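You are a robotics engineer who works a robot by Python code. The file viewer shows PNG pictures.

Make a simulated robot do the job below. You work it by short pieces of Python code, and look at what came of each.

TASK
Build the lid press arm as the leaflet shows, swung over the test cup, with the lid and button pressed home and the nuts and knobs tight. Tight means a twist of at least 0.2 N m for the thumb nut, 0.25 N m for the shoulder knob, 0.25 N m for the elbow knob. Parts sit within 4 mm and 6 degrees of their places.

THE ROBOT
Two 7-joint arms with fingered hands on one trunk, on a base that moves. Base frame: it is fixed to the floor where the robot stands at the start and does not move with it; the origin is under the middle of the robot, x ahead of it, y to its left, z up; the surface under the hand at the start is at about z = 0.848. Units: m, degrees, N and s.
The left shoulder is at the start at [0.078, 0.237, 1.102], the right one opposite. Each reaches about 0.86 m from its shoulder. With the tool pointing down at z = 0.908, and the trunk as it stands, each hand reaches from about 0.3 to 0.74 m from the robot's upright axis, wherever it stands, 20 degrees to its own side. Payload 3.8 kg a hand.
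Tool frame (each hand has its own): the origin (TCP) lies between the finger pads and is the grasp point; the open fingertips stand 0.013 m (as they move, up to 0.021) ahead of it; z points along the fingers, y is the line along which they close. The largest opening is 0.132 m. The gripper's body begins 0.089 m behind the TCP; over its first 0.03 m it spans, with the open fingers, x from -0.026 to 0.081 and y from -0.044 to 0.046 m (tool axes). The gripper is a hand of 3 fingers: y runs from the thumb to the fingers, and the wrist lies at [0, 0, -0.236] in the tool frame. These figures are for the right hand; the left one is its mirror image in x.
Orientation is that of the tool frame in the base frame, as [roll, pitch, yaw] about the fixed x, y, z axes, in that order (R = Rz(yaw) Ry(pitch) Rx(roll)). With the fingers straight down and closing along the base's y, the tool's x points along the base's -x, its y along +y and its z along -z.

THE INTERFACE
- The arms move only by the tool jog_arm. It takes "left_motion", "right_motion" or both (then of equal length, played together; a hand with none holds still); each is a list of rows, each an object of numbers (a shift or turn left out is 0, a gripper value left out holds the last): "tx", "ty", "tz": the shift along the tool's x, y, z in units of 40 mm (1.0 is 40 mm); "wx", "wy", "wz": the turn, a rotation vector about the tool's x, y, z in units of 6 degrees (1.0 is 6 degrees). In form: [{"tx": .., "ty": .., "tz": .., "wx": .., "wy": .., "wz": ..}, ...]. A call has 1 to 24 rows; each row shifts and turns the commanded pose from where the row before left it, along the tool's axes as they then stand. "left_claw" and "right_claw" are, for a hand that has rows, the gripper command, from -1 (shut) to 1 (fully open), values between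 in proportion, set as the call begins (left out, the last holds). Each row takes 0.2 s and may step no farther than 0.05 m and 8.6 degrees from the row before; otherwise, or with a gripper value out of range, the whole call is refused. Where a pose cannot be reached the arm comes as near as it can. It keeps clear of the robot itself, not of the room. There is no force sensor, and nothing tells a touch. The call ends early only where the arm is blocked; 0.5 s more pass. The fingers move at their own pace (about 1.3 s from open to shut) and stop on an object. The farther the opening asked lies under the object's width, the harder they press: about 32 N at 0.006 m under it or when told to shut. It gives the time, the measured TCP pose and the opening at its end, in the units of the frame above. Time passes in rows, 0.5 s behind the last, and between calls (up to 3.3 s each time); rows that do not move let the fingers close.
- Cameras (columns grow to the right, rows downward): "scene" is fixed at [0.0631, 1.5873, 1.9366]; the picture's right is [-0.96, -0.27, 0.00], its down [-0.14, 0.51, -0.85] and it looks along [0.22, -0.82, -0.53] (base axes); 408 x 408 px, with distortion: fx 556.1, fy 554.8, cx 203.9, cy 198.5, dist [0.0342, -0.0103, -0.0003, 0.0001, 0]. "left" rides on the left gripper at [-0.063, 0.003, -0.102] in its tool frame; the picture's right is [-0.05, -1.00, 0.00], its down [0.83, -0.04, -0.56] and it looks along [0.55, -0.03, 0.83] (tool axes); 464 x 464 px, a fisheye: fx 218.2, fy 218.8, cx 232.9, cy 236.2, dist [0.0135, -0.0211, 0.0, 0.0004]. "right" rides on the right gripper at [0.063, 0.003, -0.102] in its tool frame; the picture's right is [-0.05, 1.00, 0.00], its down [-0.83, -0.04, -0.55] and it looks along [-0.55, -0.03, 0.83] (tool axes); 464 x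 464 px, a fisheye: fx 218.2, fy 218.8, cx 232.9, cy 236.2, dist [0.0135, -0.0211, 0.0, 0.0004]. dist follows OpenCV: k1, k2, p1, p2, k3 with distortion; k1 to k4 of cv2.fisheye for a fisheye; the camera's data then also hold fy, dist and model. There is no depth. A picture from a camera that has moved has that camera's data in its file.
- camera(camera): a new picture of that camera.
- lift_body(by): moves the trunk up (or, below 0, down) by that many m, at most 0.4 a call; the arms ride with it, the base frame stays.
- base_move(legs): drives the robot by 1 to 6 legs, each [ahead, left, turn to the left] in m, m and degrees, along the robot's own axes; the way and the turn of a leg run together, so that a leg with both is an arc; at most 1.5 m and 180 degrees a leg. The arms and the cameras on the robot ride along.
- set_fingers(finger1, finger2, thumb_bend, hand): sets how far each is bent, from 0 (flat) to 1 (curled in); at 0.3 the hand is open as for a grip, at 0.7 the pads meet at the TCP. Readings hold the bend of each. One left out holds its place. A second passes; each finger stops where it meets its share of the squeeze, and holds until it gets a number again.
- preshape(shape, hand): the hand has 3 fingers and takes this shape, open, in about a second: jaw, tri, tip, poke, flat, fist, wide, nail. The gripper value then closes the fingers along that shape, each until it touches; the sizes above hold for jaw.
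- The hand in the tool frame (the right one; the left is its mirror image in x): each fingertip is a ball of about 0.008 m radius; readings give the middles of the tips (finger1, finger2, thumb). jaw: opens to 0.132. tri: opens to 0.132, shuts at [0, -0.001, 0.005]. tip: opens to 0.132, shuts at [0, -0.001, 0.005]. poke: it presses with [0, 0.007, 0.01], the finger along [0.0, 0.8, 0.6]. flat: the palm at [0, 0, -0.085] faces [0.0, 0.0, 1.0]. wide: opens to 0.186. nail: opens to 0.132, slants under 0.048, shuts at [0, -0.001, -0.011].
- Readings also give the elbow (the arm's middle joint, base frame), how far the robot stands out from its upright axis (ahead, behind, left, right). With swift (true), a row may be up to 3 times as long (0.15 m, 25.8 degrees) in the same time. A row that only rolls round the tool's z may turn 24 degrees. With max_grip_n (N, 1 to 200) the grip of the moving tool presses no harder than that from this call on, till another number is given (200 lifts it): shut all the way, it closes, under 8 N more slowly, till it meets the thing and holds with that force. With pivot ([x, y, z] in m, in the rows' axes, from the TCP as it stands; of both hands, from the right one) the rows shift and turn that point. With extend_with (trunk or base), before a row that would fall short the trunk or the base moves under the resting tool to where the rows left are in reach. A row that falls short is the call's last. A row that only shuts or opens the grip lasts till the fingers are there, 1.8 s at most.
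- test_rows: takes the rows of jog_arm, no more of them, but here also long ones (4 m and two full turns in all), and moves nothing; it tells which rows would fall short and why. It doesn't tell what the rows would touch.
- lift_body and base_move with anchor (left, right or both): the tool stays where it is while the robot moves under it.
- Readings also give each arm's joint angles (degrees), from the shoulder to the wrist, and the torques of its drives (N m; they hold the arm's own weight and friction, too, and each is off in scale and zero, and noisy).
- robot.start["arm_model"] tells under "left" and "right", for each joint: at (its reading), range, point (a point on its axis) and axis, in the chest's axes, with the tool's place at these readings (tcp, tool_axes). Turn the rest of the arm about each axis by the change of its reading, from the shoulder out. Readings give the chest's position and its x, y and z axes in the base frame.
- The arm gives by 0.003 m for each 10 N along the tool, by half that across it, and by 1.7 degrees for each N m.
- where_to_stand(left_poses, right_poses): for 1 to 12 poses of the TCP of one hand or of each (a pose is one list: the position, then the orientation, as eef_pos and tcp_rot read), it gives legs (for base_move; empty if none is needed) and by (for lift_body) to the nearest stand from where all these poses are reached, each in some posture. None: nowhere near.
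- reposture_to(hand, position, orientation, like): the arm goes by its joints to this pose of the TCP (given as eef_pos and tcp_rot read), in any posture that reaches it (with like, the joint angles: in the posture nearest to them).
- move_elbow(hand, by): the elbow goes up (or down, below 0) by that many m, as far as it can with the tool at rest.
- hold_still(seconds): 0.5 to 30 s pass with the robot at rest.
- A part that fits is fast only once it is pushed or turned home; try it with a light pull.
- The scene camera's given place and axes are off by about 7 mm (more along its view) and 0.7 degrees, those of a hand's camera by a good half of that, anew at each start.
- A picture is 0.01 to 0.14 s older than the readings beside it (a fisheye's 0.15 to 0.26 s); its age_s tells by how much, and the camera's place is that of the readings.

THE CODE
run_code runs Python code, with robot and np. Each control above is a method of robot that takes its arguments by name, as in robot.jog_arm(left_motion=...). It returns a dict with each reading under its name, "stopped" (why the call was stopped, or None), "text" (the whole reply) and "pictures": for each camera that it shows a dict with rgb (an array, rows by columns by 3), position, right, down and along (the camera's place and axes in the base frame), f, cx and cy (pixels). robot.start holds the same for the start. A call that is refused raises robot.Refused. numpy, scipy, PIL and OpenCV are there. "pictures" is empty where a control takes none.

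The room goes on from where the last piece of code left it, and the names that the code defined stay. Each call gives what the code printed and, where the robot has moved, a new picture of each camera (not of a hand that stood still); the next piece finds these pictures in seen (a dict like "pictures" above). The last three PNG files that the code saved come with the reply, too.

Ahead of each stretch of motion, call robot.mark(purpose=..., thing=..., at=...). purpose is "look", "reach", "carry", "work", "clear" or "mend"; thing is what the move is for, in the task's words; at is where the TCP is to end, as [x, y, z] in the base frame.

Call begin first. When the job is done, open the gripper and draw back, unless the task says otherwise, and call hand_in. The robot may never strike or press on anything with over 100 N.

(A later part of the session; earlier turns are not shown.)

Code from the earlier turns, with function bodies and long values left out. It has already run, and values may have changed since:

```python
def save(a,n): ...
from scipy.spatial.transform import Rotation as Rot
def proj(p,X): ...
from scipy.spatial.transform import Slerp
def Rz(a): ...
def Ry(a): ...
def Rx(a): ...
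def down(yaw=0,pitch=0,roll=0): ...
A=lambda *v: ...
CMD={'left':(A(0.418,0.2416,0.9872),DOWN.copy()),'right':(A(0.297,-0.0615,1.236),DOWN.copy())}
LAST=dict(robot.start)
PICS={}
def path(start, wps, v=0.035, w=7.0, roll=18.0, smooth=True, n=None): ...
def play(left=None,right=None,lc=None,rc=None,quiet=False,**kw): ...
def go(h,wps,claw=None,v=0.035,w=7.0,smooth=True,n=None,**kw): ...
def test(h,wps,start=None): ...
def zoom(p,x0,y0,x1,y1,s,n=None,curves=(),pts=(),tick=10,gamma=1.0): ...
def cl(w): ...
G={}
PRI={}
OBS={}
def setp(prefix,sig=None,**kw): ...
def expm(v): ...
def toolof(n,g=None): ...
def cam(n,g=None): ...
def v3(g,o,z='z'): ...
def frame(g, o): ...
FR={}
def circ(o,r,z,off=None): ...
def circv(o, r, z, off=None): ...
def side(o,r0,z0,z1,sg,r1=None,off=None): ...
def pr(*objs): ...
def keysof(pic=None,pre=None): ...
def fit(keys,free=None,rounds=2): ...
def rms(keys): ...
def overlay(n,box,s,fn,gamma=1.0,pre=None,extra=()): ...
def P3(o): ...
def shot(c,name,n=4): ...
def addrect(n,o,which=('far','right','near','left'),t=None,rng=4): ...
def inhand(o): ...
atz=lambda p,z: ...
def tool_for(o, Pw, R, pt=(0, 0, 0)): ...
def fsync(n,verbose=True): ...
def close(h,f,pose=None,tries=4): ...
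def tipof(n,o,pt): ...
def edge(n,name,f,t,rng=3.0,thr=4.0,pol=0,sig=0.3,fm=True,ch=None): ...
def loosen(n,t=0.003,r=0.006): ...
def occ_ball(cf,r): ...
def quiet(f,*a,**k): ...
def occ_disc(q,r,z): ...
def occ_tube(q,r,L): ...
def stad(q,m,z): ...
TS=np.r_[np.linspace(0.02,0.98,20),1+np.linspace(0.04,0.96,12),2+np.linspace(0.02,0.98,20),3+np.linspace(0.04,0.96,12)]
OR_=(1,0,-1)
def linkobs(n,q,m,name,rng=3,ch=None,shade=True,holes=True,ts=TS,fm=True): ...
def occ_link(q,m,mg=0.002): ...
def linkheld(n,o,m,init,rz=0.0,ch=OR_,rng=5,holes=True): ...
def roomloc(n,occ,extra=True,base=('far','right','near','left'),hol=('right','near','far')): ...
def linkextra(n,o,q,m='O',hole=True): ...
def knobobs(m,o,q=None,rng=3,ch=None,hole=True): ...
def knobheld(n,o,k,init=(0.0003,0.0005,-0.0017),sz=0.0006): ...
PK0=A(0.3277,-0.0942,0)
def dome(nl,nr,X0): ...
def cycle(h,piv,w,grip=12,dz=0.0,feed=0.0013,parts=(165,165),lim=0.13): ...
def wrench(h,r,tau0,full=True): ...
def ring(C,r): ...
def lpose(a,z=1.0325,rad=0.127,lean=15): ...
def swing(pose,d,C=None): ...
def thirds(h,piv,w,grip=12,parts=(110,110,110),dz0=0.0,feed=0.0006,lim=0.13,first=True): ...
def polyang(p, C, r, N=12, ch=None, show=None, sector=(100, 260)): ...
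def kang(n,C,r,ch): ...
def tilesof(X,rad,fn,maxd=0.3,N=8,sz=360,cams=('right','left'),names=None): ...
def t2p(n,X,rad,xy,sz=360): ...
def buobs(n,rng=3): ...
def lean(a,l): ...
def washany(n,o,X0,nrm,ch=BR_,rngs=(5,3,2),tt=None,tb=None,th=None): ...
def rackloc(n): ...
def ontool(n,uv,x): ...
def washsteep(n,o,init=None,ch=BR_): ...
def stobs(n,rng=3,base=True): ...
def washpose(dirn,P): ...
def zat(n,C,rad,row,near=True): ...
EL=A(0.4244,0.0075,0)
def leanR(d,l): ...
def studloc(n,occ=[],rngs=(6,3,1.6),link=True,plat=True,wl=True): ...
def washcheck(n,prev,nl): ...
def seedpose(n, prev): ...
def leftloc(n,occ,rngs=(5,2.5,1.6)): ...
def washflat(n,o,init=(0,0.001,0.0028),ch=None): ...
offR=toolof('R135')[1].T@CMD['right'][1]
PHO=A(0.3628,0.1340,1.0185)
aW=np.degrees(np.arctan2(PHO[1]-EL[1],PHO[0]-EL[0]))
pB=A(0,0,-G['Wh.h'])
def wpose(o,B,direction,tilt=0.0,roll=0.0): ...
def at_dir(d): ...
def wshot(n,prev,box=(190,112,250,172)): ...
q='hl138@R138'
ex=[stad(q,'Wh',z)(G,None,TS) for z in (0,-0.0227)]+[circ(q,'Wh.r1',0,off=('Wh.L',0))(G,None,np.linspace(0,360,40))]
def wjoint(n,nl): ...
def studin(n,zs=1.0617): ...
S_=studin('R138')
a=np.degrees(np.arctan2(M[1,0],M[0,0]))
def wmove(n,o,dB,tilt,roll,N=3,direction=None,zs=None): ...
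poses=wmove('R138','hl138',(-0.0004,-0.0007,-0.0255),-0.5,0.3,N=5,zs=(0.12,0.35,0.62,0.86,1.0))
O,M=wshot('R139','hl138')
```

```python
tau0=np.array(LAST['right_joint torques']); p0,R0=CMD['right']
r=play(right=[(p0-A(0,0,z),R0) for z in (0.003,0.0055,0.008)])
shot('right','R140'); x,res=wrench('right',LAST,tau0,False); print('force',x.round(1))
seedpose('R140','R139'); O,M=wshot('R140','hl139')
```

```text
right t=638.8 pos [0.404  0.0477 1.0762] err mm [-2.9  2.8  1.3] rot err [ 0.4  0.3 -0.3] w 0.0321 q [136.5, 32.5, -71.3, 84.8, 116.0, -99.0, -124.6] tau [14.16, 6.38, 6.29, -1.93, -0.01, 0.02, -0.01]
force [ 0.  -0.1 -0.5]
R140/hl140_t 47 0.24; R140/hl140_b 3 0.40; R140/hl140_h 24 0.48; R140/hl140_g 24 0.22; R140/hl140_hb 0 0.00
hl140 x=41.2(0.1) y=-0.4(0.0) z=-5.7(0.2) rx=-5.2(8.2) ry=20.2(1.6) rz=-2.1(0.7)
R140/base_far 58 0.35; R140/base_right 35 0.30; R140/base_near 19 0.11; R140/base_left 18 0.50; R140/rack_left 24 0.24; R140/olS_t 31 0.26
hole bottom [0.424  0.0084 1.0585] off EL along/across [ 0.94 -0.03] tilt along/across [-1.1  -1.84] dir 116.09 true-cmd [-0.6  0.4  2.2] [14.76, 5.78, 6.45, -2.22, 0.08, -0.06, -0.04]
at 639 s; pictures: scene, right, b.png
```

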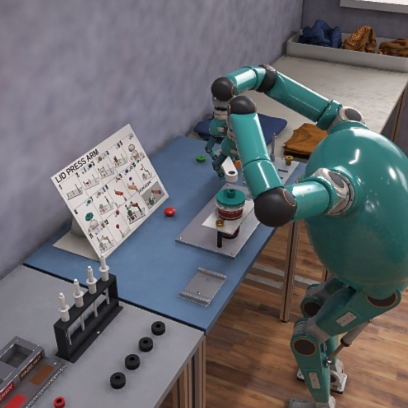

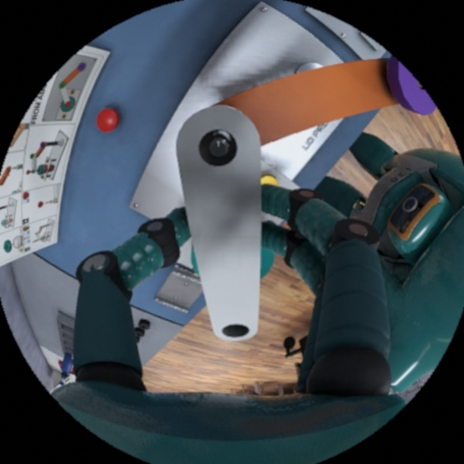

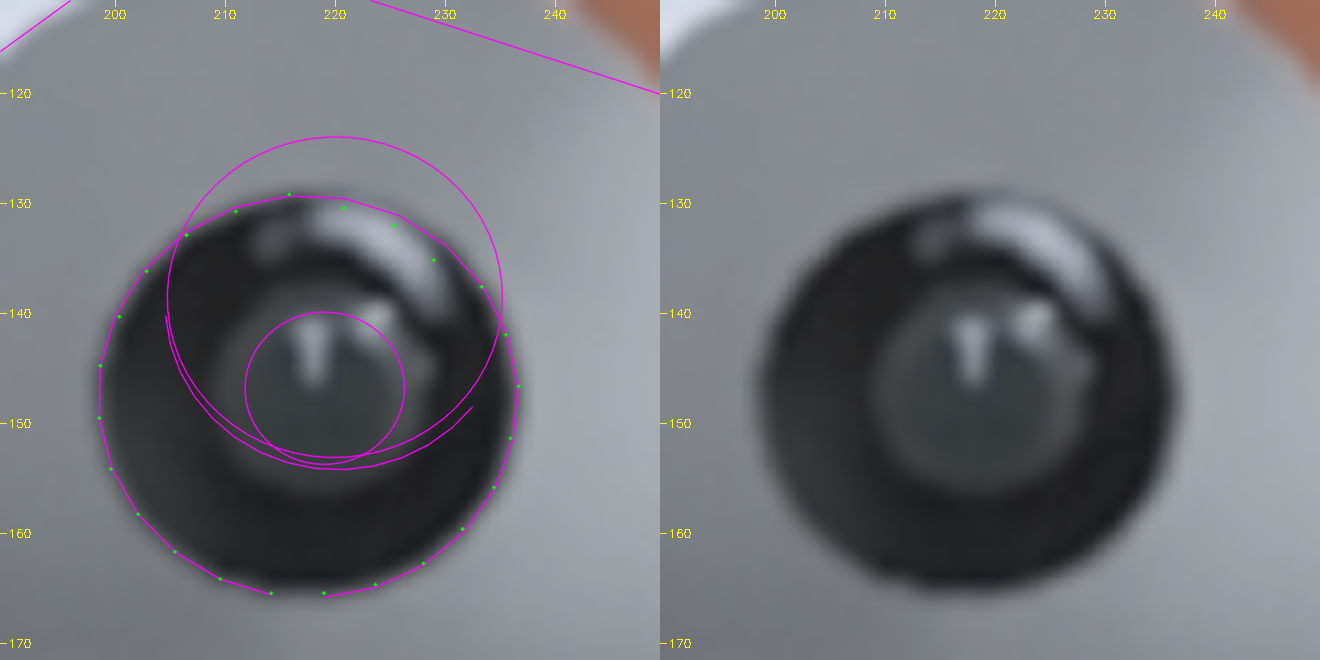

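```python
poses=wmove('R140','hl140',(0,0,-0.0168),-0.5,1.3,N=5,zs=(0.22,0.48,0.72,0.9,1.0))
r=play(right=poses)
shot('right','R141'); shot('left','L141'); x,res=wrench('right',LAST,tau0,False); print('force',x.round(1))
seedpose('R141','R140'); O,M=wshot('R141','hl140')
zoom(PICS['L141'],160,190,290,330,7,'a.png')
```

```text
right t=640.7 pos [0.405  0.0461 1.0595] err mm [-1.7  1.1  1.8] rot err [ 0.3  0.3 -0.4] w 0.0321 q [135.1, 32.5, -71.9, 87.2, 114.3, -97.5, -123.4] tau [13.49, 5.43, 5.83, -1.87, 0.09, -0.06, -0.02]
force [0.1 0.2 1.9]
R141/hl141_t 41 0.26; R141/hl141_b 5 0.66; R141/hl141_h 21 0.40; R141/hl141_g 24 0.17; R141/hl141_hb 4 1.05
hl141 x=40.9(0.0) y=-0.4(0.0) z=-6.7(0.2) rx=11.3(4.8) ry=39.4(1.6) rz=-3.6(0.7)
R141/base_far 57 0.31; R141/base_right 31 0.31; R141/base_near 18 0.08; R141/base_left 13 0.30; R141/rack_left 17 0.30; R141/olS_t 29 0.30
hole bottom [0.424  0.008  1.0431] off EL along/across [0.67 0.16] tilt along/across [ 0.67 -0.47] dir 116.17 true-cmd [-1.1  0.1  2.5] [13.8, 5.19, 5.83, -1.91, 0.06, -0.15, -0.03]
at 641 s; pictures: scene, right, b.png, a.png
```

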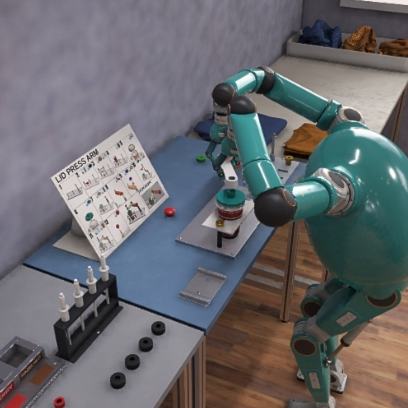

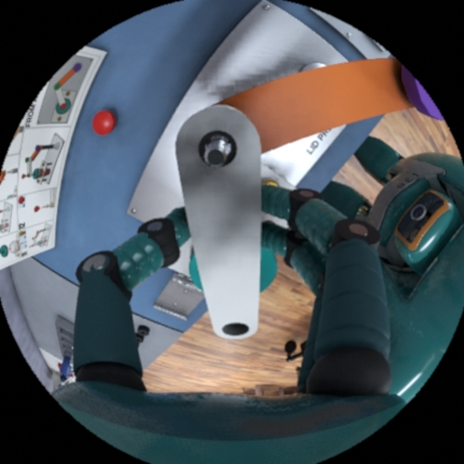

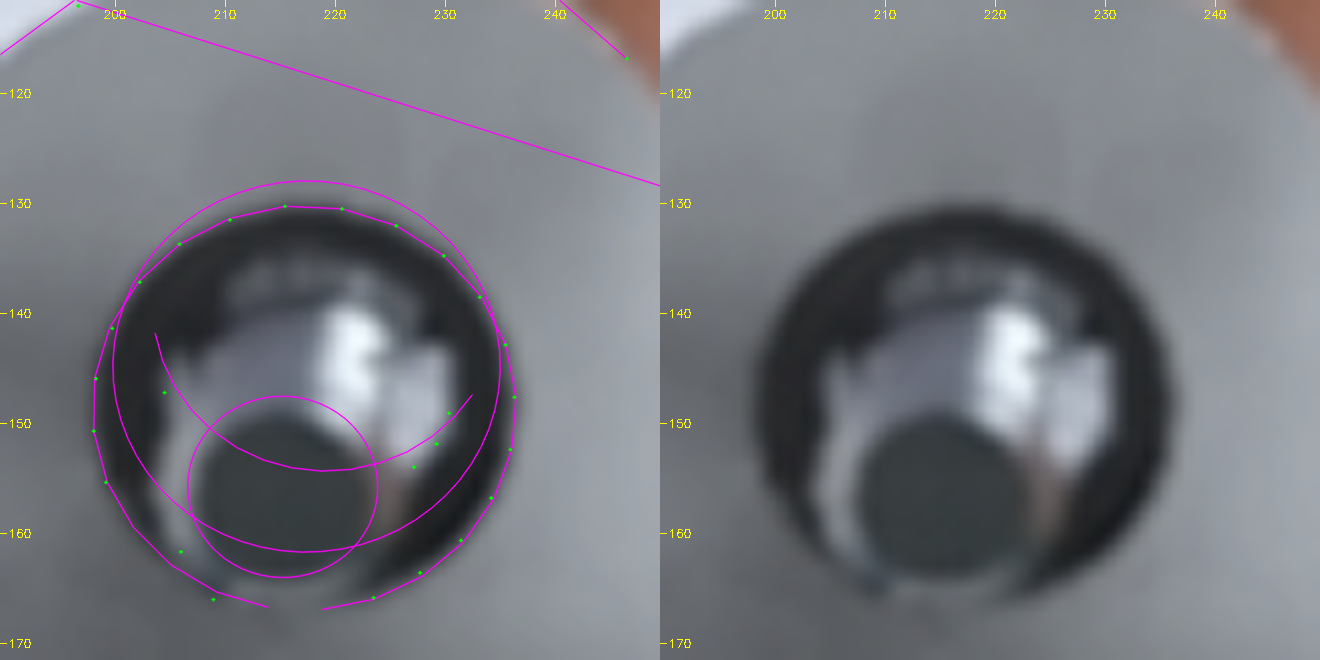

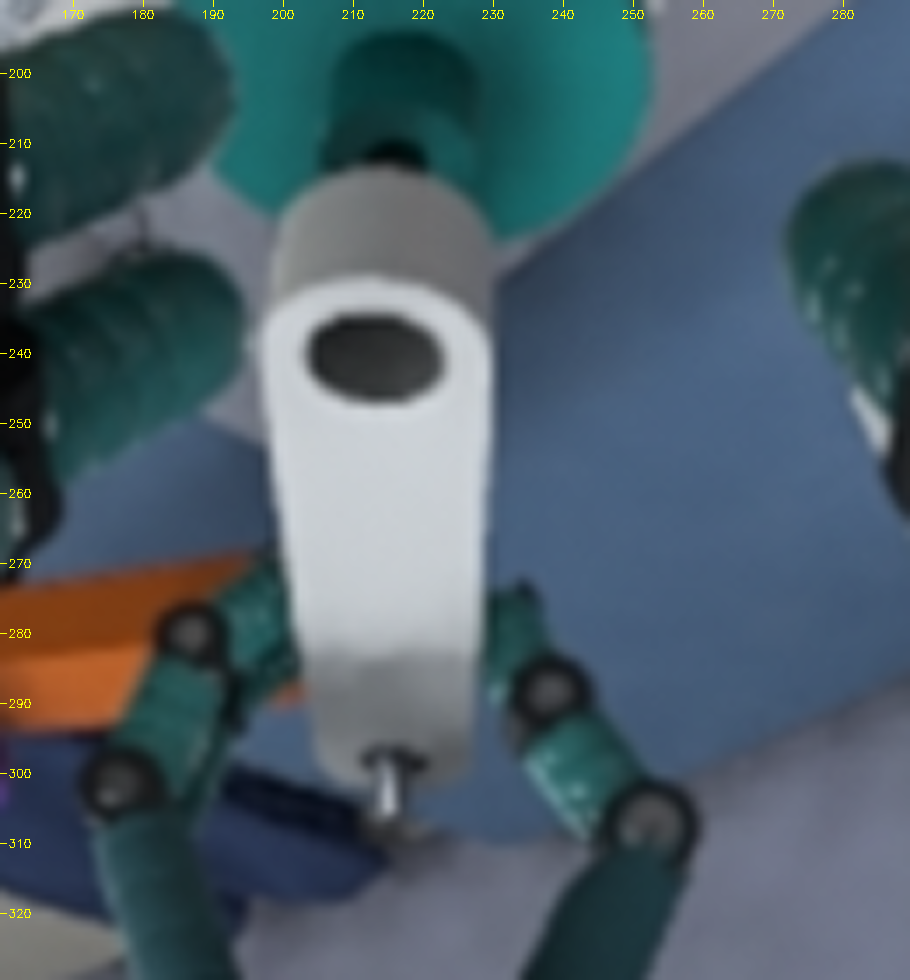

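```python
fsync('R141'); fsync('L138'); pr_,Rr_=CMD['right']; pl,Rl=CMD['left']; offL=toolof('L138')[1].T@Rl
GK=v3(G,'gk'); Rk=down(65)@offR; pivG=A(0.0003,0.0008,0); Pk=atz(GK,0)-down(65)@pivG
wR=[(pr_+A(0,0,0.048),Rr_,0.024),(A(0.48,-0.08,1.10),down(100)@offR),(A(0.57,-0.28,0.98),down(75)@offR),(atz(Pk,0.895),Rk,0.03)]
def wlpose(a,z=1.0565,rad=0.120,l=15): return (atz(EL+rad*A(np.cos(np.radians(a)),np.sin(np.radians(a)),0),z),lean(a,l)@offL)
PLw,RLw=wlpose(aW)
wL=[(PLw-RLw[:,2]*0.075+A(0,0.02,0),RLw),(PLw-RLw[:,2]*0.035,RLw,0.015)]
test('right',wR+[(atz(Pk,0.856),Rk)]); test('left',wL+[(PLw,RLw)])
psR=[(pr_,Rr_)]*2+path(CMD['right'],wR,v=0.04); psL=[(pl,Rl)]*7+path(CMD['left'],wL,n=len(psR)-7); print(len(psR),[round(float(np.linalg.norm(a[0]-b[0])),3) for a,b in zip(psR,psL)])
```

```text
sync R141 true-cmd [-1.13  0.06  2.51] [ 0.68  0.44 -0.3 ]
sync L138 true-cmd [ 0.28  2.68 -1.06] [ 0.03  0.   -0.68]
every row is in reach
right fingertips at the last pose, as now bent (base frame): [[0.562, -0.343, 0.848], [0.571, -0.321, 0.847], [0.608, -0.352, 0.848]]
every row is in reach
left fingertips at the last pose, as now bent (base frame): [[0.337, 0.108, 1.048], [0.347, 0.088, 1.055], [0.399, 0.126, 1.052]]
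19 [0.206, 0.206, 0.203, 0.198, 0.212, 0.251, 0.289, 0.319, 0.338, 0.358, 0.377, 0.398, 0.43, 0.462, 0.49, 0.508, 0.526, 0.545, 0.554]
at 641 s; pictures: scene
```

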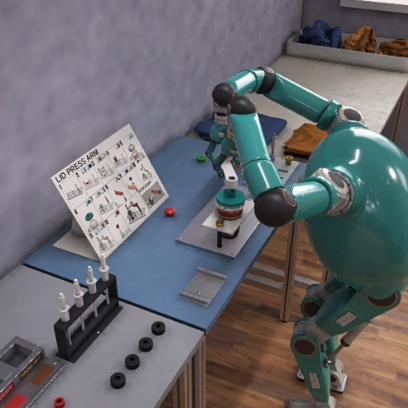

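```python
robot.mark(purpose='reach',thing='green elbow knob (the right hand lets go of the white link; the left comes to steady it)',at=[float(v) for v in wR[-1][0]])
r=play(left=psL,right=psR,rc=cl(0.048),lc=cl(0.052))
shot('right','R142'); shot('left','L142')
```

```text
left t=646.4 pos [0.3645 0.121  1.0895] err mm [-3.3 -2.5 -0.8] rot err [-0.   0.1 -0.4] w 0.0501 q [145.3, 85.9, -83.3, 127.6, -55.6, 80.9, 105.0] tau [8.95, -1.05, 4.18, -3.48, -0.05, -0.25, -0.06]
right t=646.4 pos [ 0.5868 -0.3428  0.8916] err mm [-5.3  1.  -3.4] rot err [ 0.2  0.1 -0.4] w 0.0486 q [109.0, 62.7, -82.7, 65.8, 100.7, -85.9, -133.1] tau [15.46, 5.95, 6.28, -0.67, 0.13, -0.02, -0.06]
at 647 s; pictures: scene, right, left
```

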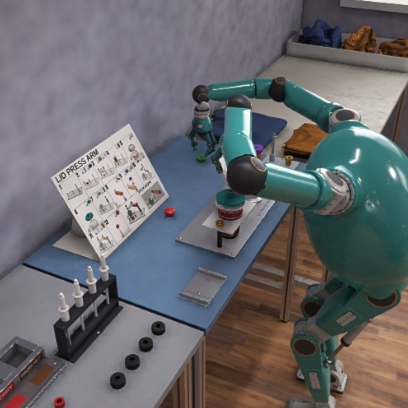

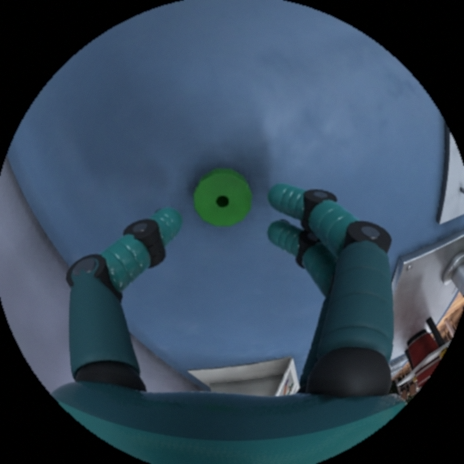

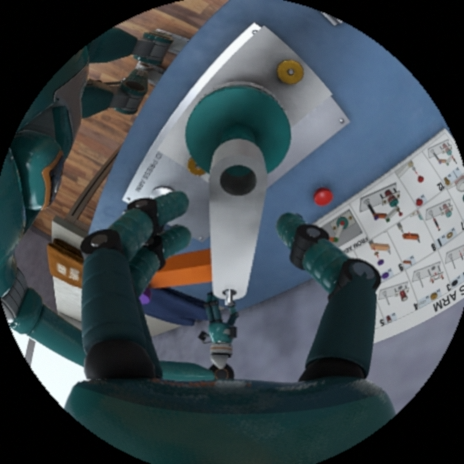

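```python
n='R142'; loosen(n); PICS[n]['occ']=[]
G['gk.ri']=0.004
for r_ in (6,3,1.6):
    addrect(n,'base',('far','right'),rng=min(r_,4)); addrect(n,'rack',('far',),rng=min(r_,4)); knobobs(n,'gk',rng=r_,hole=(r_<4)); fit(keysof(n),free=['p'+n+'.'],rounds=2)
rms(keysof(n)); pr('p'+n)
for m in ('R135','R136'): knobobs(m,'gk',rng=2.5,hole=False)
ks=[k for k in OBS if k[1].startswith('gk_') and k[0] in ('R135','R136','R142')]; setp('gk',ri=(0.004,0.001))
fit(ks+keysof(n),free=['gk.','p'+n+'.'],rounds=2); rms(ks); pr('gk')
p,T_=toolof(n); print(p.round(4),'knob top in tool',(T_.T@(v3(G,'gk')-p)*1e3).round(1))
overlay(n,(170,150,280,245),8,'a.png')
# the white link in place
def linkframe(o):
    def f(g): return A(g[o+'.x'],g[o+'.y'],g[o+'.z']),expm([0,0,g[o+'.a']])@expm([g[o+'.rx'],g[o+'.ry'],0])
    FR[o]=f
linkframe('wlS'); setp('wlS',x=(EL[0],0.0007),y=(EL[1],0.0007),z=(1.0648,0.001),a=(np.radians(aW),0.03),rx=(0,0.01),ry=(0.02,0.02))
def whiteloc(n,rngs=(4,2),occ=[],hol=('left','far','near'),base=('far','left','near')):
    oc=occ+[occ_link('wlS','Wh',0.004)]
    quiet(roomloc,n,oc+[occ_link('olS','O'),occ_tube('post@',0.019,0.2),occ_disc('platS',0.05,0.997),occ_disc('cupS',0.049,0.976)],extra=False,hol=hol,base=base); rms(keysof(n))
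    for k in [k for k in OBS if k[1].startswith(('wlS','plT'))]: del OBS[k]
    setp('plT',x=(PHO[0],0.002),y=(PHO[1],0.002),z=(0.9964,0.0003),r=(0.0468,0.0003),zh=(1.0183,0.0003),rh=(0.0143,0.0002))
    for r_ in rngs:
        PICS[n]['occ']=occ; linkobs(n,'wlS','Wh','wlS',rng=r_,shade=True,holes=True); OBS.pop((n,'wlS_h'),None)
        for sg in (1,-1): edge(n,'wlS_v%d'%sg,side('wlS','Wh.hw',-0.021,-0.002,sg,off=('Wh.L',0)),np.linspace(0,1,8),rng=r_)
        PICS[n]['occ']=[occ_link('wlS','Wh',0.002)]+occ
        edge(n,'plT_o',circv('plT','plT.r',lambda g:g['plT.z']-0.0005),np.r_[np.arange(95,170,5.),np.arange(195,266,5.)],rng=r_,ch=(1,-0.3,0),thr=15)
        edge(n,'plT_ht',circv('plT','plT.rh','plT.zh'),np.arange(-60,61,10.),rng=min(r_,2.5)); edge(n,'plT_hb',circv('plT','plT.rh','plT.z'),np.arange(-60,61,10.),rng=min(r_,2.5))
        fit(keysof(n,'wlS')+keysof(n,'plT'),free=['wlS.','plT.'],rounds=2)
    rms(keysof(n,'wlS')+keysof(n,'plT')); pr('wlS','plT'); O,M=frame(G,'wlS'); Hh=O+M[:,0]*G['Wh.L']-M[:,2]*0.0113; a=np.degrees(G['wlS.a'])
    print('dir %.2f sag %.2f'%(a,np.degrees(G['wlS.ry'])),'big hole',Hh.round(4),'hole - platen along/across',(Rz(-a)@(Hh-v3(G,'plT'))*1e3).round(2)[:2],'true-cmd',((toolof(n)[0]-CMD[PICS[n]['cam']][0])*1e3).round(1))
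    return O,M
O,M=whiteloc('L142'); overlay('L142',(170,70,310,315),4.5,'b.png')
p,T_=toolof('L142'); print('tips in link frame',[ (M.T@(p+T_@A(*t)-O)*1e3).round(1) for t in LAST['left_fingertips']])
```

```text
R142/base_far 1 0.16; R142/base_right 24 0.16; R142/rack_far 13 0.40; R142/gk_t 20 1.01; R142/gk_b 19 0.83; R142/gk_h 18 0.70
pR142 tx=1.3(0.1) ty=-2.5(0.1) tz=-3.7(0.2) rx=5.3(1.3) ry=12.3(1.1) rz=5.3(1.1)
R142/gk_t 23 0.25; R142/gk_b 22 0.39; R142/gk_h 18 0.30; R135/gk_t 23 0.16; R135/gk_b 22 0.34; R136/gk_t 22 0.16; R136/gk_b 22 0.90
gk x=590.9(0.1) y=-344.4(0.5) z=856.6(0.3) r=19.6(0.1) zb=844.2(0.3) ri=4.2(0.1)
[ 0.5873 -0.3456  0.8899] knob top in tool [-2.2 -3.2 33.3]
L142/base_far 26 0.08; L142/base_left 18 0.23; L142/base_near 60 0.20; L142/holS_left 50 0.18; L142/holS_far 6 0.42; L142/holS_near 40 0.41
L142/wlS_t 49 0.46; L142/wlS_b 9 0.39; L142/wlS_n 3 1.01; L142/wlS_g 22 0.75; L142/wlS_v1 8 0.49; L142/wlS_v-1 8 0.38; L142/plT_o 17 0.23; L142/plT_ht 0 0.00; L142/plT_hb 1 0.63
wlS x=424.0(0.2) y=8.7(0.2) z=1068.1(0.3) a=2028.8(1.2) rx=0.8(5.6) ry=29.0(2.5)
plT x=361.5(0.2) y=135.4(0.3) z=996.4(0.3) r=46.6(0.1) zh=1018.3(0.0) rh=14.5(0.2)
dir 116.24 sag 1.66 big hole [0.3616 0.1352 1.0527] hole - platen along/across [-0.19 -0.03] true-cmd [-1.8 -1.6  0.5]
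tips in link frame [array([137.3,  35.4,  17.7]), array([114. ,  35.1,  24.5]), array([125.4, -32.6,  21.5])]
at 647 s; pictures: a.png, b.png
```

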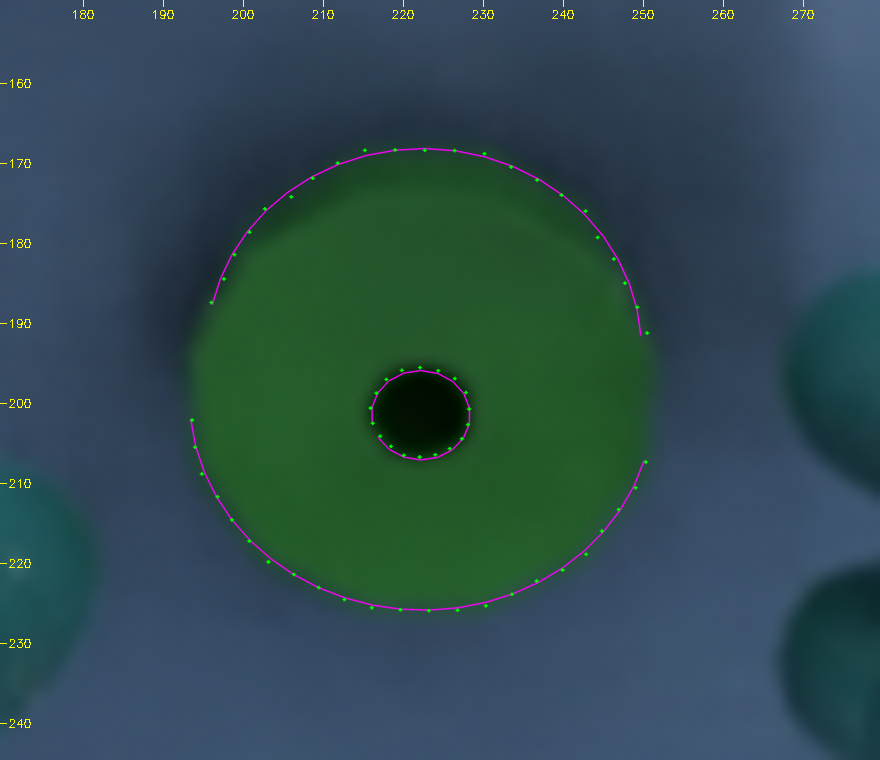

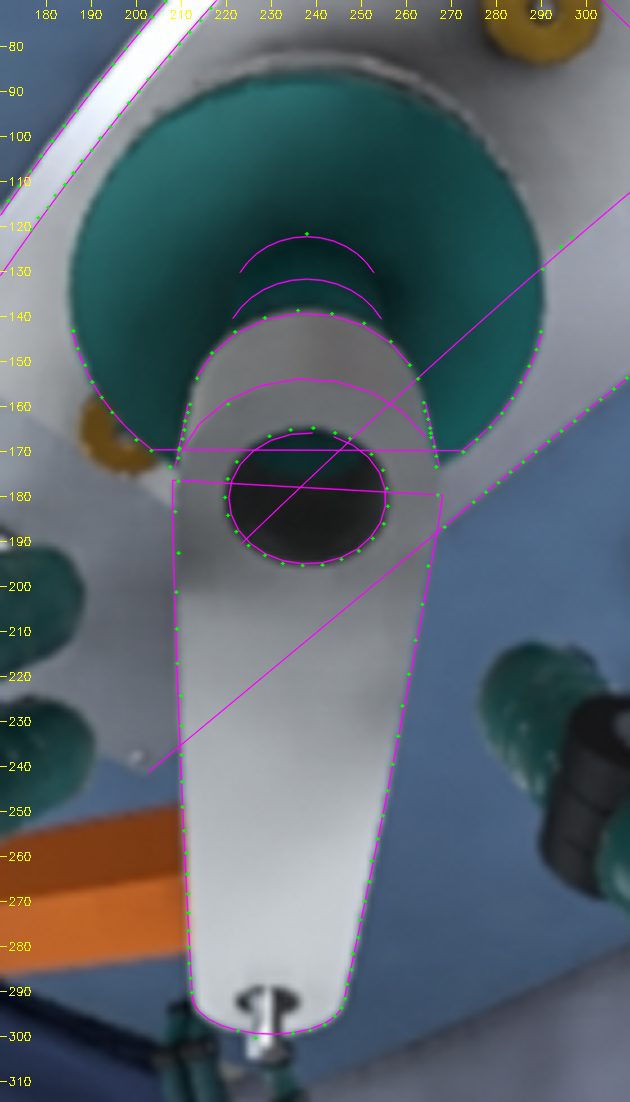

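```python
seedpose('L141','L138'); 
for k in ('tx','ty','tz','rx','ry','rz'): G['pL141.'+k]=G['pL138.'+k]
PICS['L141']['R']=PICS['L138']['R']; PICS['L141']['position']=PICS['L138']['position']
tl_=[]
for n,box in (('L142',(210,280,250,315)),('L141',(195,285,235,320))):
    ex=[proj(cam(n),ring(atz(EL,z),r_)) for z,r_ in ((1.0648,0.0083),(1.082,0.0035))]
    tl_.append(np.vstack([zoom(PICS[n],*box,14,None,ex),zoom(PICS[n],*box,14)]))
save(np.hstack(tl_),'a.png')
```

```text
at 647 s; pictures: a.png
```

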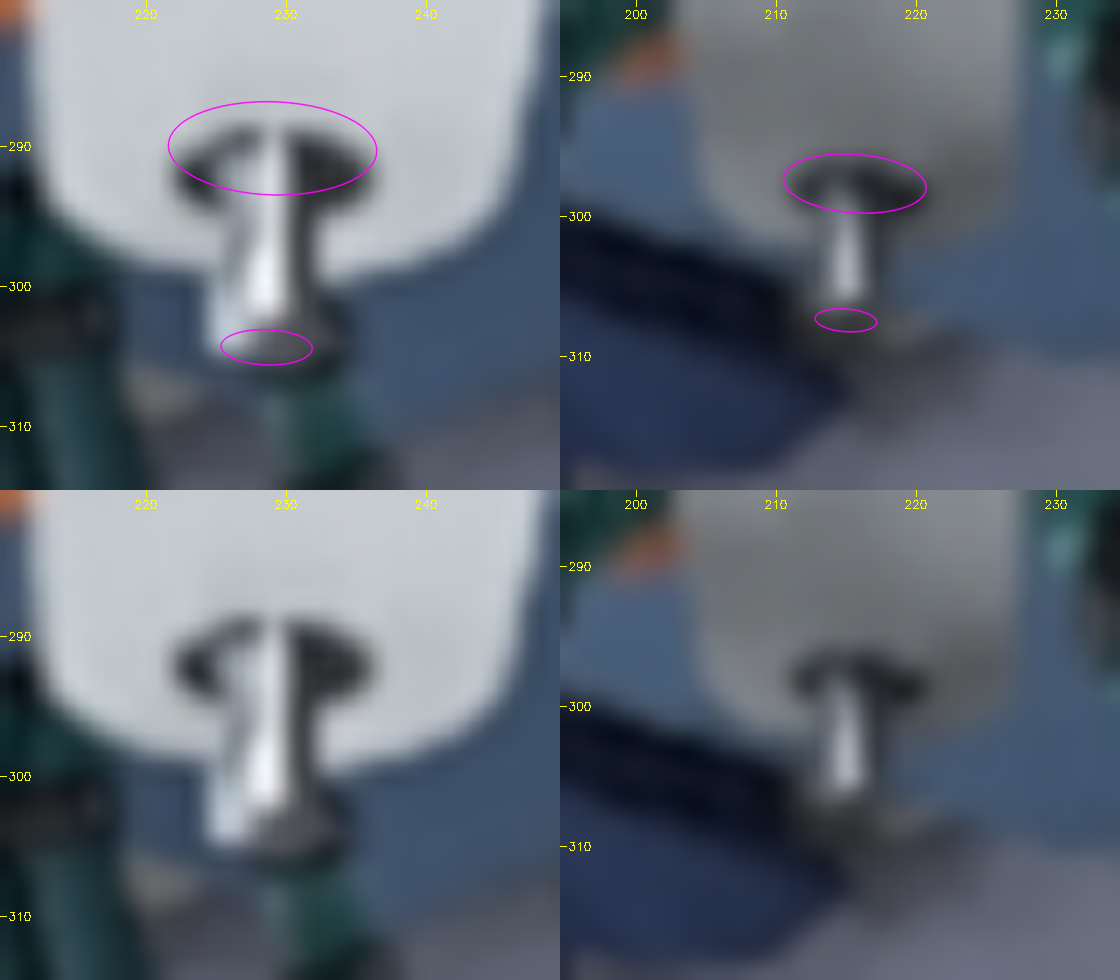

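```python
n='R142'; p,T_=toolof(n); e=T_.T@(v3(G,'gk')-p); p0,R0=CMD['right']; d=T_@A(e[0]-pivG[0],e[1]-pivG[1],0.030)
psR=[(p0+A(d[0]*k,d[1]*k,d[2]*s),R0) for k,s in ((0.6,0.15),(1,0.45),(1,0.78),(1,1))]
fsync('L142'); offL=toolof('L142')[1].T@CMD['left'][1]; EL2=v3(G,'wlS'); aW2=np.degrees(G['wlS.a'])
def wlpose(a,z=1.0585,rad=0.120,l=15): return (atz(EL2+rad*A(np.cos(np.radians(a)),np.sin(np.radians(a)),0),z)+lean(a,l)@A(0,0.0005,0),lean(a,l)@offL)
PLw,RLw=wlpose(aW2); pl=CMD['left'][0]
psL=[(pl+(PLw-pl)*s,RLw) for s in (0.18,0.5,0.82,1)]
robot.mark(purpose='reach',thing='green elbow knob',at=[float(v) for v in psR[-1][0]])
r=play(left=psL,right=psR)
shot('right','R143'); n='R143'; seedpose(n,'R142'); PICS[n]['occ']=[]; p1=toolof(n)[0]
for k in ('tx','ty','tz'): PRI['p'+n+'.'+k]=(G['p'+n+'.'+k],0.0007)
for k in ('rx','ry','rz'): PRI['p'+n+'.'+k]=(G['p'+n+'.'+k],0.002)
for r_ in (4,1.6):
    addrect(n,'base',('far','right'),rng=min(r_,4)); addrect(n,'rack',('far',),rng=min(r_,4)); knobobs(n,'gk',rng=r_); fit(keysof(n)+[k for k in OBS if k[1].startswith('gk_') and k[0] in ('R135','R136','R142')],free=['gk.','p'+n+'.'],rounds=2)
rms(keysof(n)); pr('gk'); p,T_=toolof(n); print(p.round(4),(p-p1)*1e3,'knob top in tool',(T_.T@(v3(G,'gk')-p)*1e3).round(1))
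overlay(n,(160,150,300,280),6,'a.png')
```

```text
sync L142 true-cmd [-1.82 -1.61  0.5 ] [ 0.02 -0.01 -0.26]
left t=648.0 pos [0.3702 0.1149 1.0579] err mm [-0.2 -1.2 -0.6] rot err [-0.   0.1 -0.2] w 0.0501 q [141.7, 85.2, -84.6, 130.6, -59.8, 76.8, 106.6] tau [9.13, -0.74, 3.86, -2.99, -0.15, -0.43, 0.04]
right t=648.0 pos [ 0.5927 -0.3416  0.8613] err mm [-3.9  1.1 -3.7] rot err [ 0.3  0.2 -0.4] w 0.0486 q [106.2, 60.7, -82.6, 64.0, 99.5, -83.4, -133.7] tau [15.83, 5.75, 6.04, -1.15, -0.02, -0.05, -0.06]
R143/base_far 7 0.19; R143/base_right 16 0.09; R143/rack_far 3 0.13; R143/gk_t 23 0.34; R143/gk_b 22 0.63; R143/gk_h 18 0.34
gk x=590.9(0.1) y=-344.4(0.1) z=856.5(0.1) r=19.6(0.1) zb=844.2(0.1) ri=4.2(0.1)
[ 0.5925 -0.3438  0.8601] [0.6538 0.6283 0.2018] knob top in tool [1.2 1.1 3.5]
at 648 s; pictures: scene, right, left, a.png
```

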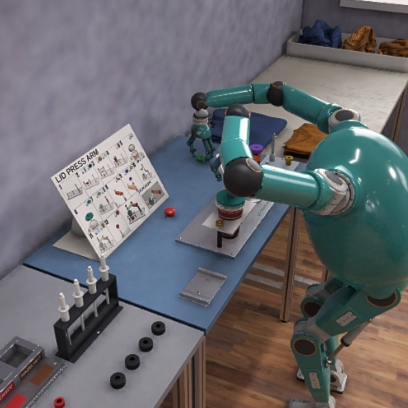

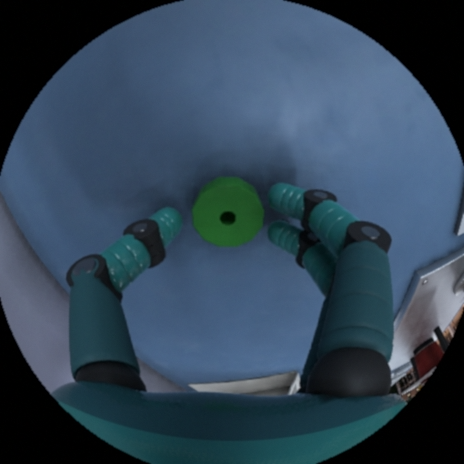

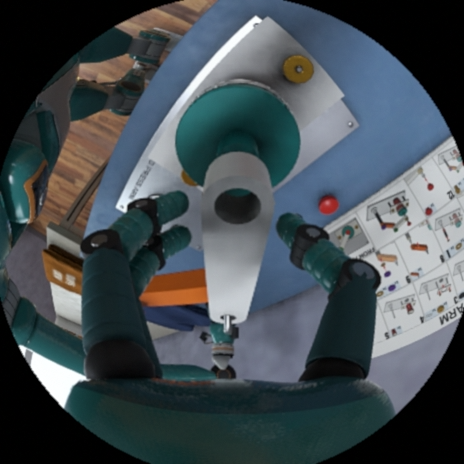

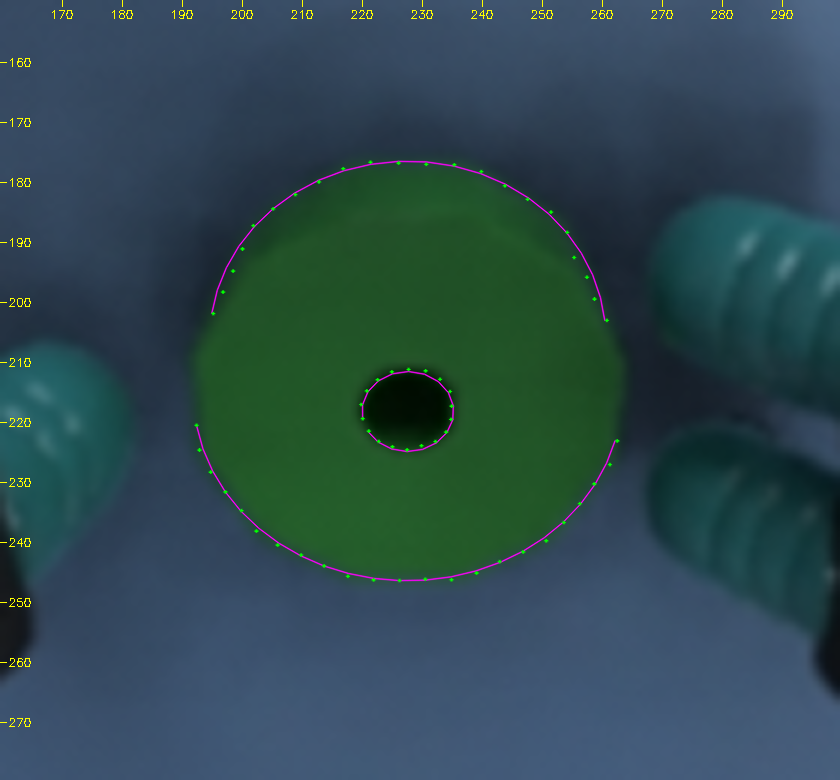

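```python
fsync('R143'); p0,R0=CMD['right']; p1=p0+T_@A(0.0009,0.0002,0.0040)
r=close('right',12,pose=(p1,R0)); 
robot.mark(purpose='carry',thing='green elbow knob',at=[float(v) for v in p1+A(0,0,0.03)])
r=play(right=[(p1+A(0,0,d),R0) for d in (0.006,0.018,0.032)])
shot('right','R144'); q=knobheld('R144','hg144','gk',(0.0003,0.0008,-0.0005),0.0015); overlay('R144',(160,150,300,280),6,'a.png',pre='hg144')
offR=toolof('R143')[1].T@R0
```

```text
sync R143 true-cmd [-4.15 -1.1  -4.92] [ 0.5   0.14 -0.53]
right t=650.0 pos [ 0.5911 -0.3419  0.8559] err mm [-0.8  2.6 -0.2] rot err [ 0.2  0.1 -0.4] w 0.0331 q [105.7, 60.7, -82.6, 64.1, 99.4, -83.0, -133.7] tau [15.59, 5.76, 6.05, -0.77, 0.05, -0.09, -0.03]
tips [[0.0117, 0.0235, 0.005], [-0.0116, 0.0243, 0.0054], [-0.0002, -0.0241, 0.0043]]
right t=651.1 pos [ 0.5909 -0.3427  0.8892] err mm [-1.   1.8  1.1] rot err [ 0.2  0.1 -0.4] w 0.0331 q [108.2, 61.7, -81.2, 64.1, 99.7, -86.6, -133.8] tau [16.29, 5.46, 6.09, -0.99, 0.13, -0.19, -0.06]
R144/hg144_t 19 0.25; R144/hg144_b 19 0.29; R144/hg144_h 24 0.16
hg144 x=-0.2(0.1) y=1.1(0.1) z=-0.9(0.2) rx=17.0(8.6) ry=-15.2(6.6)
at 652 s; pictures: scene, right, a.png
```

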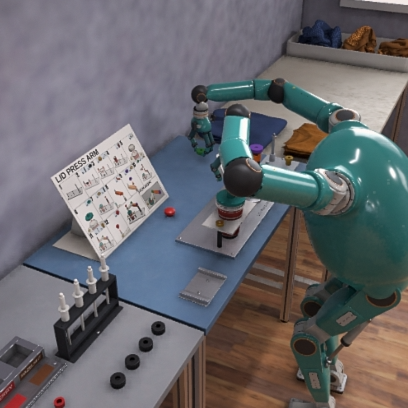

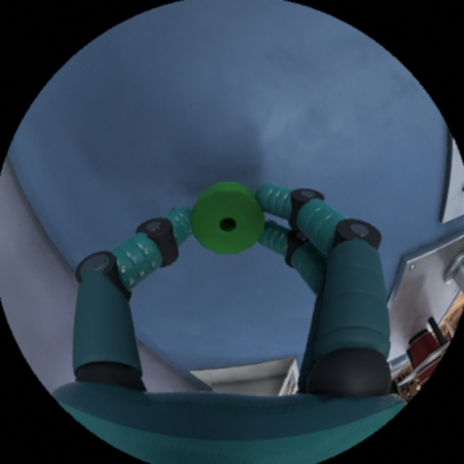

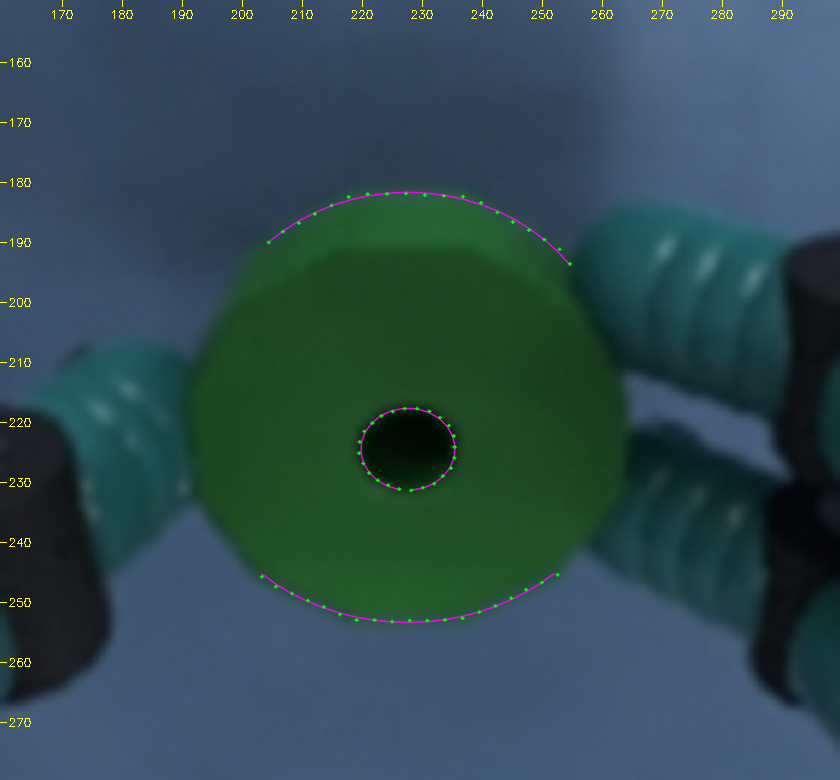

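```python
pivG=A(-0.0001,0.0010,0); comp=A(0.004,0.001,0.0045)
Rh=down(150); Ph=atz(EL,1.1055)-Rh@pivG-comp
offE=toolof('R141')[1].T@PICS['R141']['cmd'][1]
wR=[(A(0.56,-0.26,0.99),down(90)@offR),(A(0.465,-0.075,1.105),down(130)@offR),(Ph+A(0,0,0.008),Rh@offR,0.025),(Ph,Rh@offR,0.008)]
rr=test('right',wR)
if 'every row is in reach' in rr['text']:
    robot.mark(purpose='carry',thing='green elbow knob (onto the elbow stud)',at=[float(v) for v in Ph+comp])
    r=go('right',wR,v=0.038,w=8)
    shot('right','R145'); shot('left','L145')
    zoom(PICS['L145'],180,270,280,380,8,'b.png',gamma=0.8)
```

```text
every row is in reach
right fingertips at the last pose, as now bent (base frame): [[0.423, -0.017, 1.099], [0.402, -0.005, 1.099], [0.436, 0.031, 1.1]]
right t=655.2 pos [0.425  0.0091 1.1035] err mm [4.  1.8 2.5] rot err [ 0.2  0.1 -0.4] w 0.0331 q [135.5, 36.9, -67.9, 84.8, 113.4, -103.8, -162.0] tau [14.0, 5.66, 6.22, -1.74, -0.04, -0.02, -0.03]
at 656 s; pictures: scene, right, b.png
```

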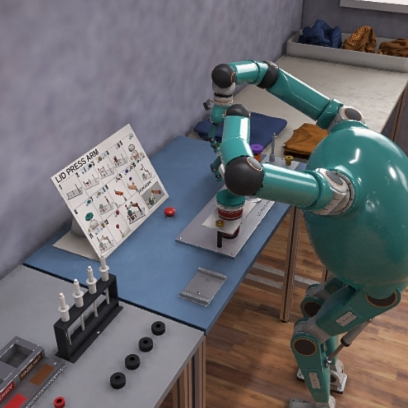

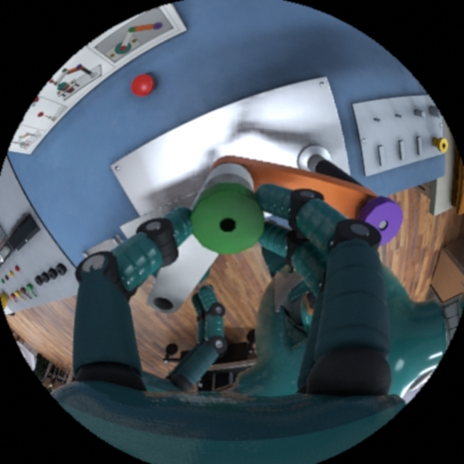

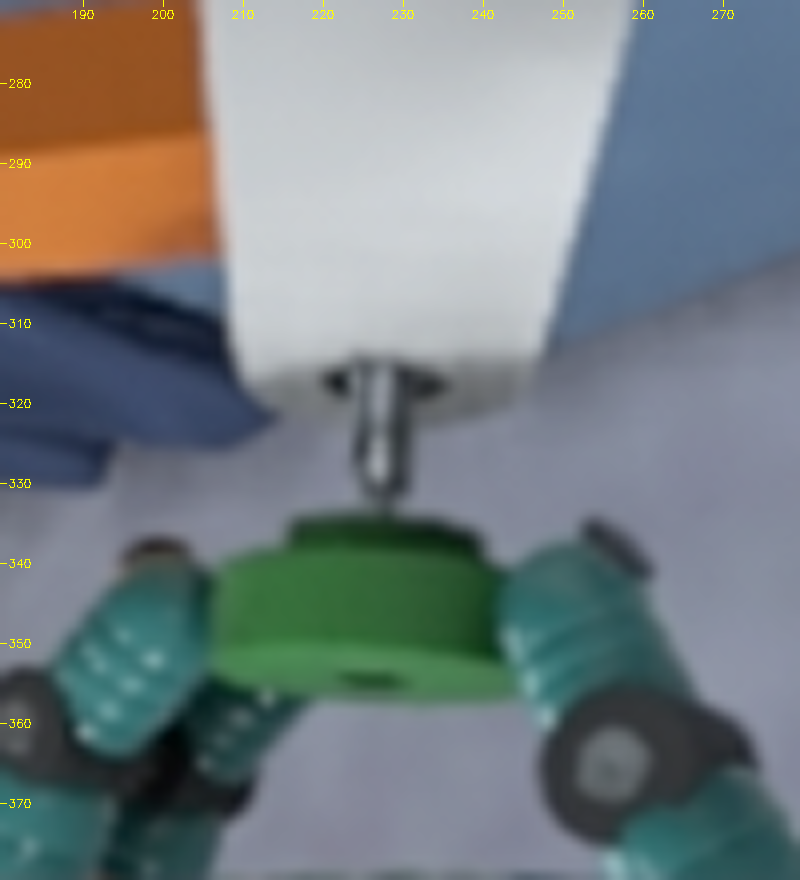

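```python
shot('left','L145'); seedpose('L145','L142'); O,M=whiteloc('L145',occ=[occ_ball(lambda:atz(EL,1.095),0.03)])
def gshot(n,nl=None,prev='hg144'):
    o='hg'+n[1:]; q=quiet(knobheld,n,o,'gk',(G[prev+'.x'],G[prev+'.y'],G[prev+'.z']),0.0006); q=o+'@'+n; pr(o)
    occ=[occ_disc(q,0.0225,0),occ_disc(q,0.0225,-0.013)]; pk_=[occ_ball(lambda:atz(PK0,1.055),0.027)]
    quiet(roomloc,n,occ+pk_+[occ_link('olS','O'),occ_link('wlS','Wh',0.004),occ_tube('post@',0.019,0.2),occ_disc('platS',0.05,0.997)],extra=False,hol=())
    for r_ in (4,1.6):
        PICS[n]['occ']=occ+pk_+[occ_link('wlS','Wh',0.002)]; linkobs(n,'olS','O','olS',rng=r_,ch=OR_,holes=False,shade=False)
        PICS[n]['occ']=occ; linkobs(n,'wlS','Wh','wlR',rng=min(r_,3),holes=False,shade=False,ts=TS)
        fit([k for k in keysof(n) if k[1].startswith(('olS','base','rack'))],free=['p'+n+'.'],rounds=2)
    rms([k for k in keysof(n) if k[1].startswith(('olS','base','rack','wlR'))])
    O,M=frame(G,q); p,T_=toolof(n); B_=O+T_[:,2]*0.0164
    print(n,'tcp',p.round(4),'knob top %.4f'%O[2],'bottom off EL along/across',(Rz(-116)@(B_-EL)*1e3).round(2)[:2],'true-cmd',((p-CMD['right'][0])*1e3).round(1),LAST['right_joint torques'])
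    overlay(n,(140,130,420,330),3.6,'a.png')
    if nl:
        ex=[ring(O,0.0196),ring(O+T_[:,2]*0.0123,0.0196),ring(B_,0.011),ring(atz(EL,1.082),0.0035)]
        zoom(PICS[nl],195,305,260,365,13,'b.png',[proj(cam(nl),e) for e in ex],gamma=0.8)
    return B_
B_=gshot('R145','L145')
```

```text
L145/base_far 20 0.12; L145/base_left 16 0.26; L145/base_near 60 0.23; L145/holS_left 50 0.17; L145/holS_near 36 0.37
L145/wlS_t 43 0.52; L145/wlS_b 8 1.05; L145/wlS_n 7 0.41; L145/wlS_g 16 0.84; L145/wlS_v1 3 1.15; L145/wlS_v-1 3 0.94; L145/plT_o 9 0.11; L145/plT_ht 0 0.00; L145/plT_hb 0 0.00
wlS x=424.0(0.1) y=8.8(0.1) z=1066.9(0.4) a=2026.7(1.0) rx=-0.4(6.9) ry=16.7(3.3)
plT x=361.8(0.4) y=134.8(0.6) z=996.3(0.3) r=46.5(0.2) zh=1018.5(0.3) rh=14.2(0.2)
dir 116.12 sag 0.96 big hole [0.3618 0.1356 1.0532] hole - platen along/across [ 0.75 -0.33] true-cmd [-0.8  0.6  0.5]
hg145 x=-0.4(0.1) y=0.9(0.1) z=-0.8(0.2) rx=8.4(8.9) ry=-24.0(6.7)
R145/base_far 60 0.22; R145/base_right 50 0.24; R145/base_left 32 0.21; R145/rack_far 27 0.09; R145/rack_left 40 0.17; R145/olS_t 0 0.00; R145/olS_b 26 0.76; R145/wlR_t 16 0.88; R145/wlR_b 8 0.67
R145 tcp [0.4264 0.0077 1.1044] knob top 1.1052 bottom off EL along/across [-0.64 -0.97] true-cmd [5.4 0.4 3.4] [14.05, 5.68, 6.05, -1.9, 0.04, -0.12, -0.04]
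at 656 s; pictures: a.png, b.png
```

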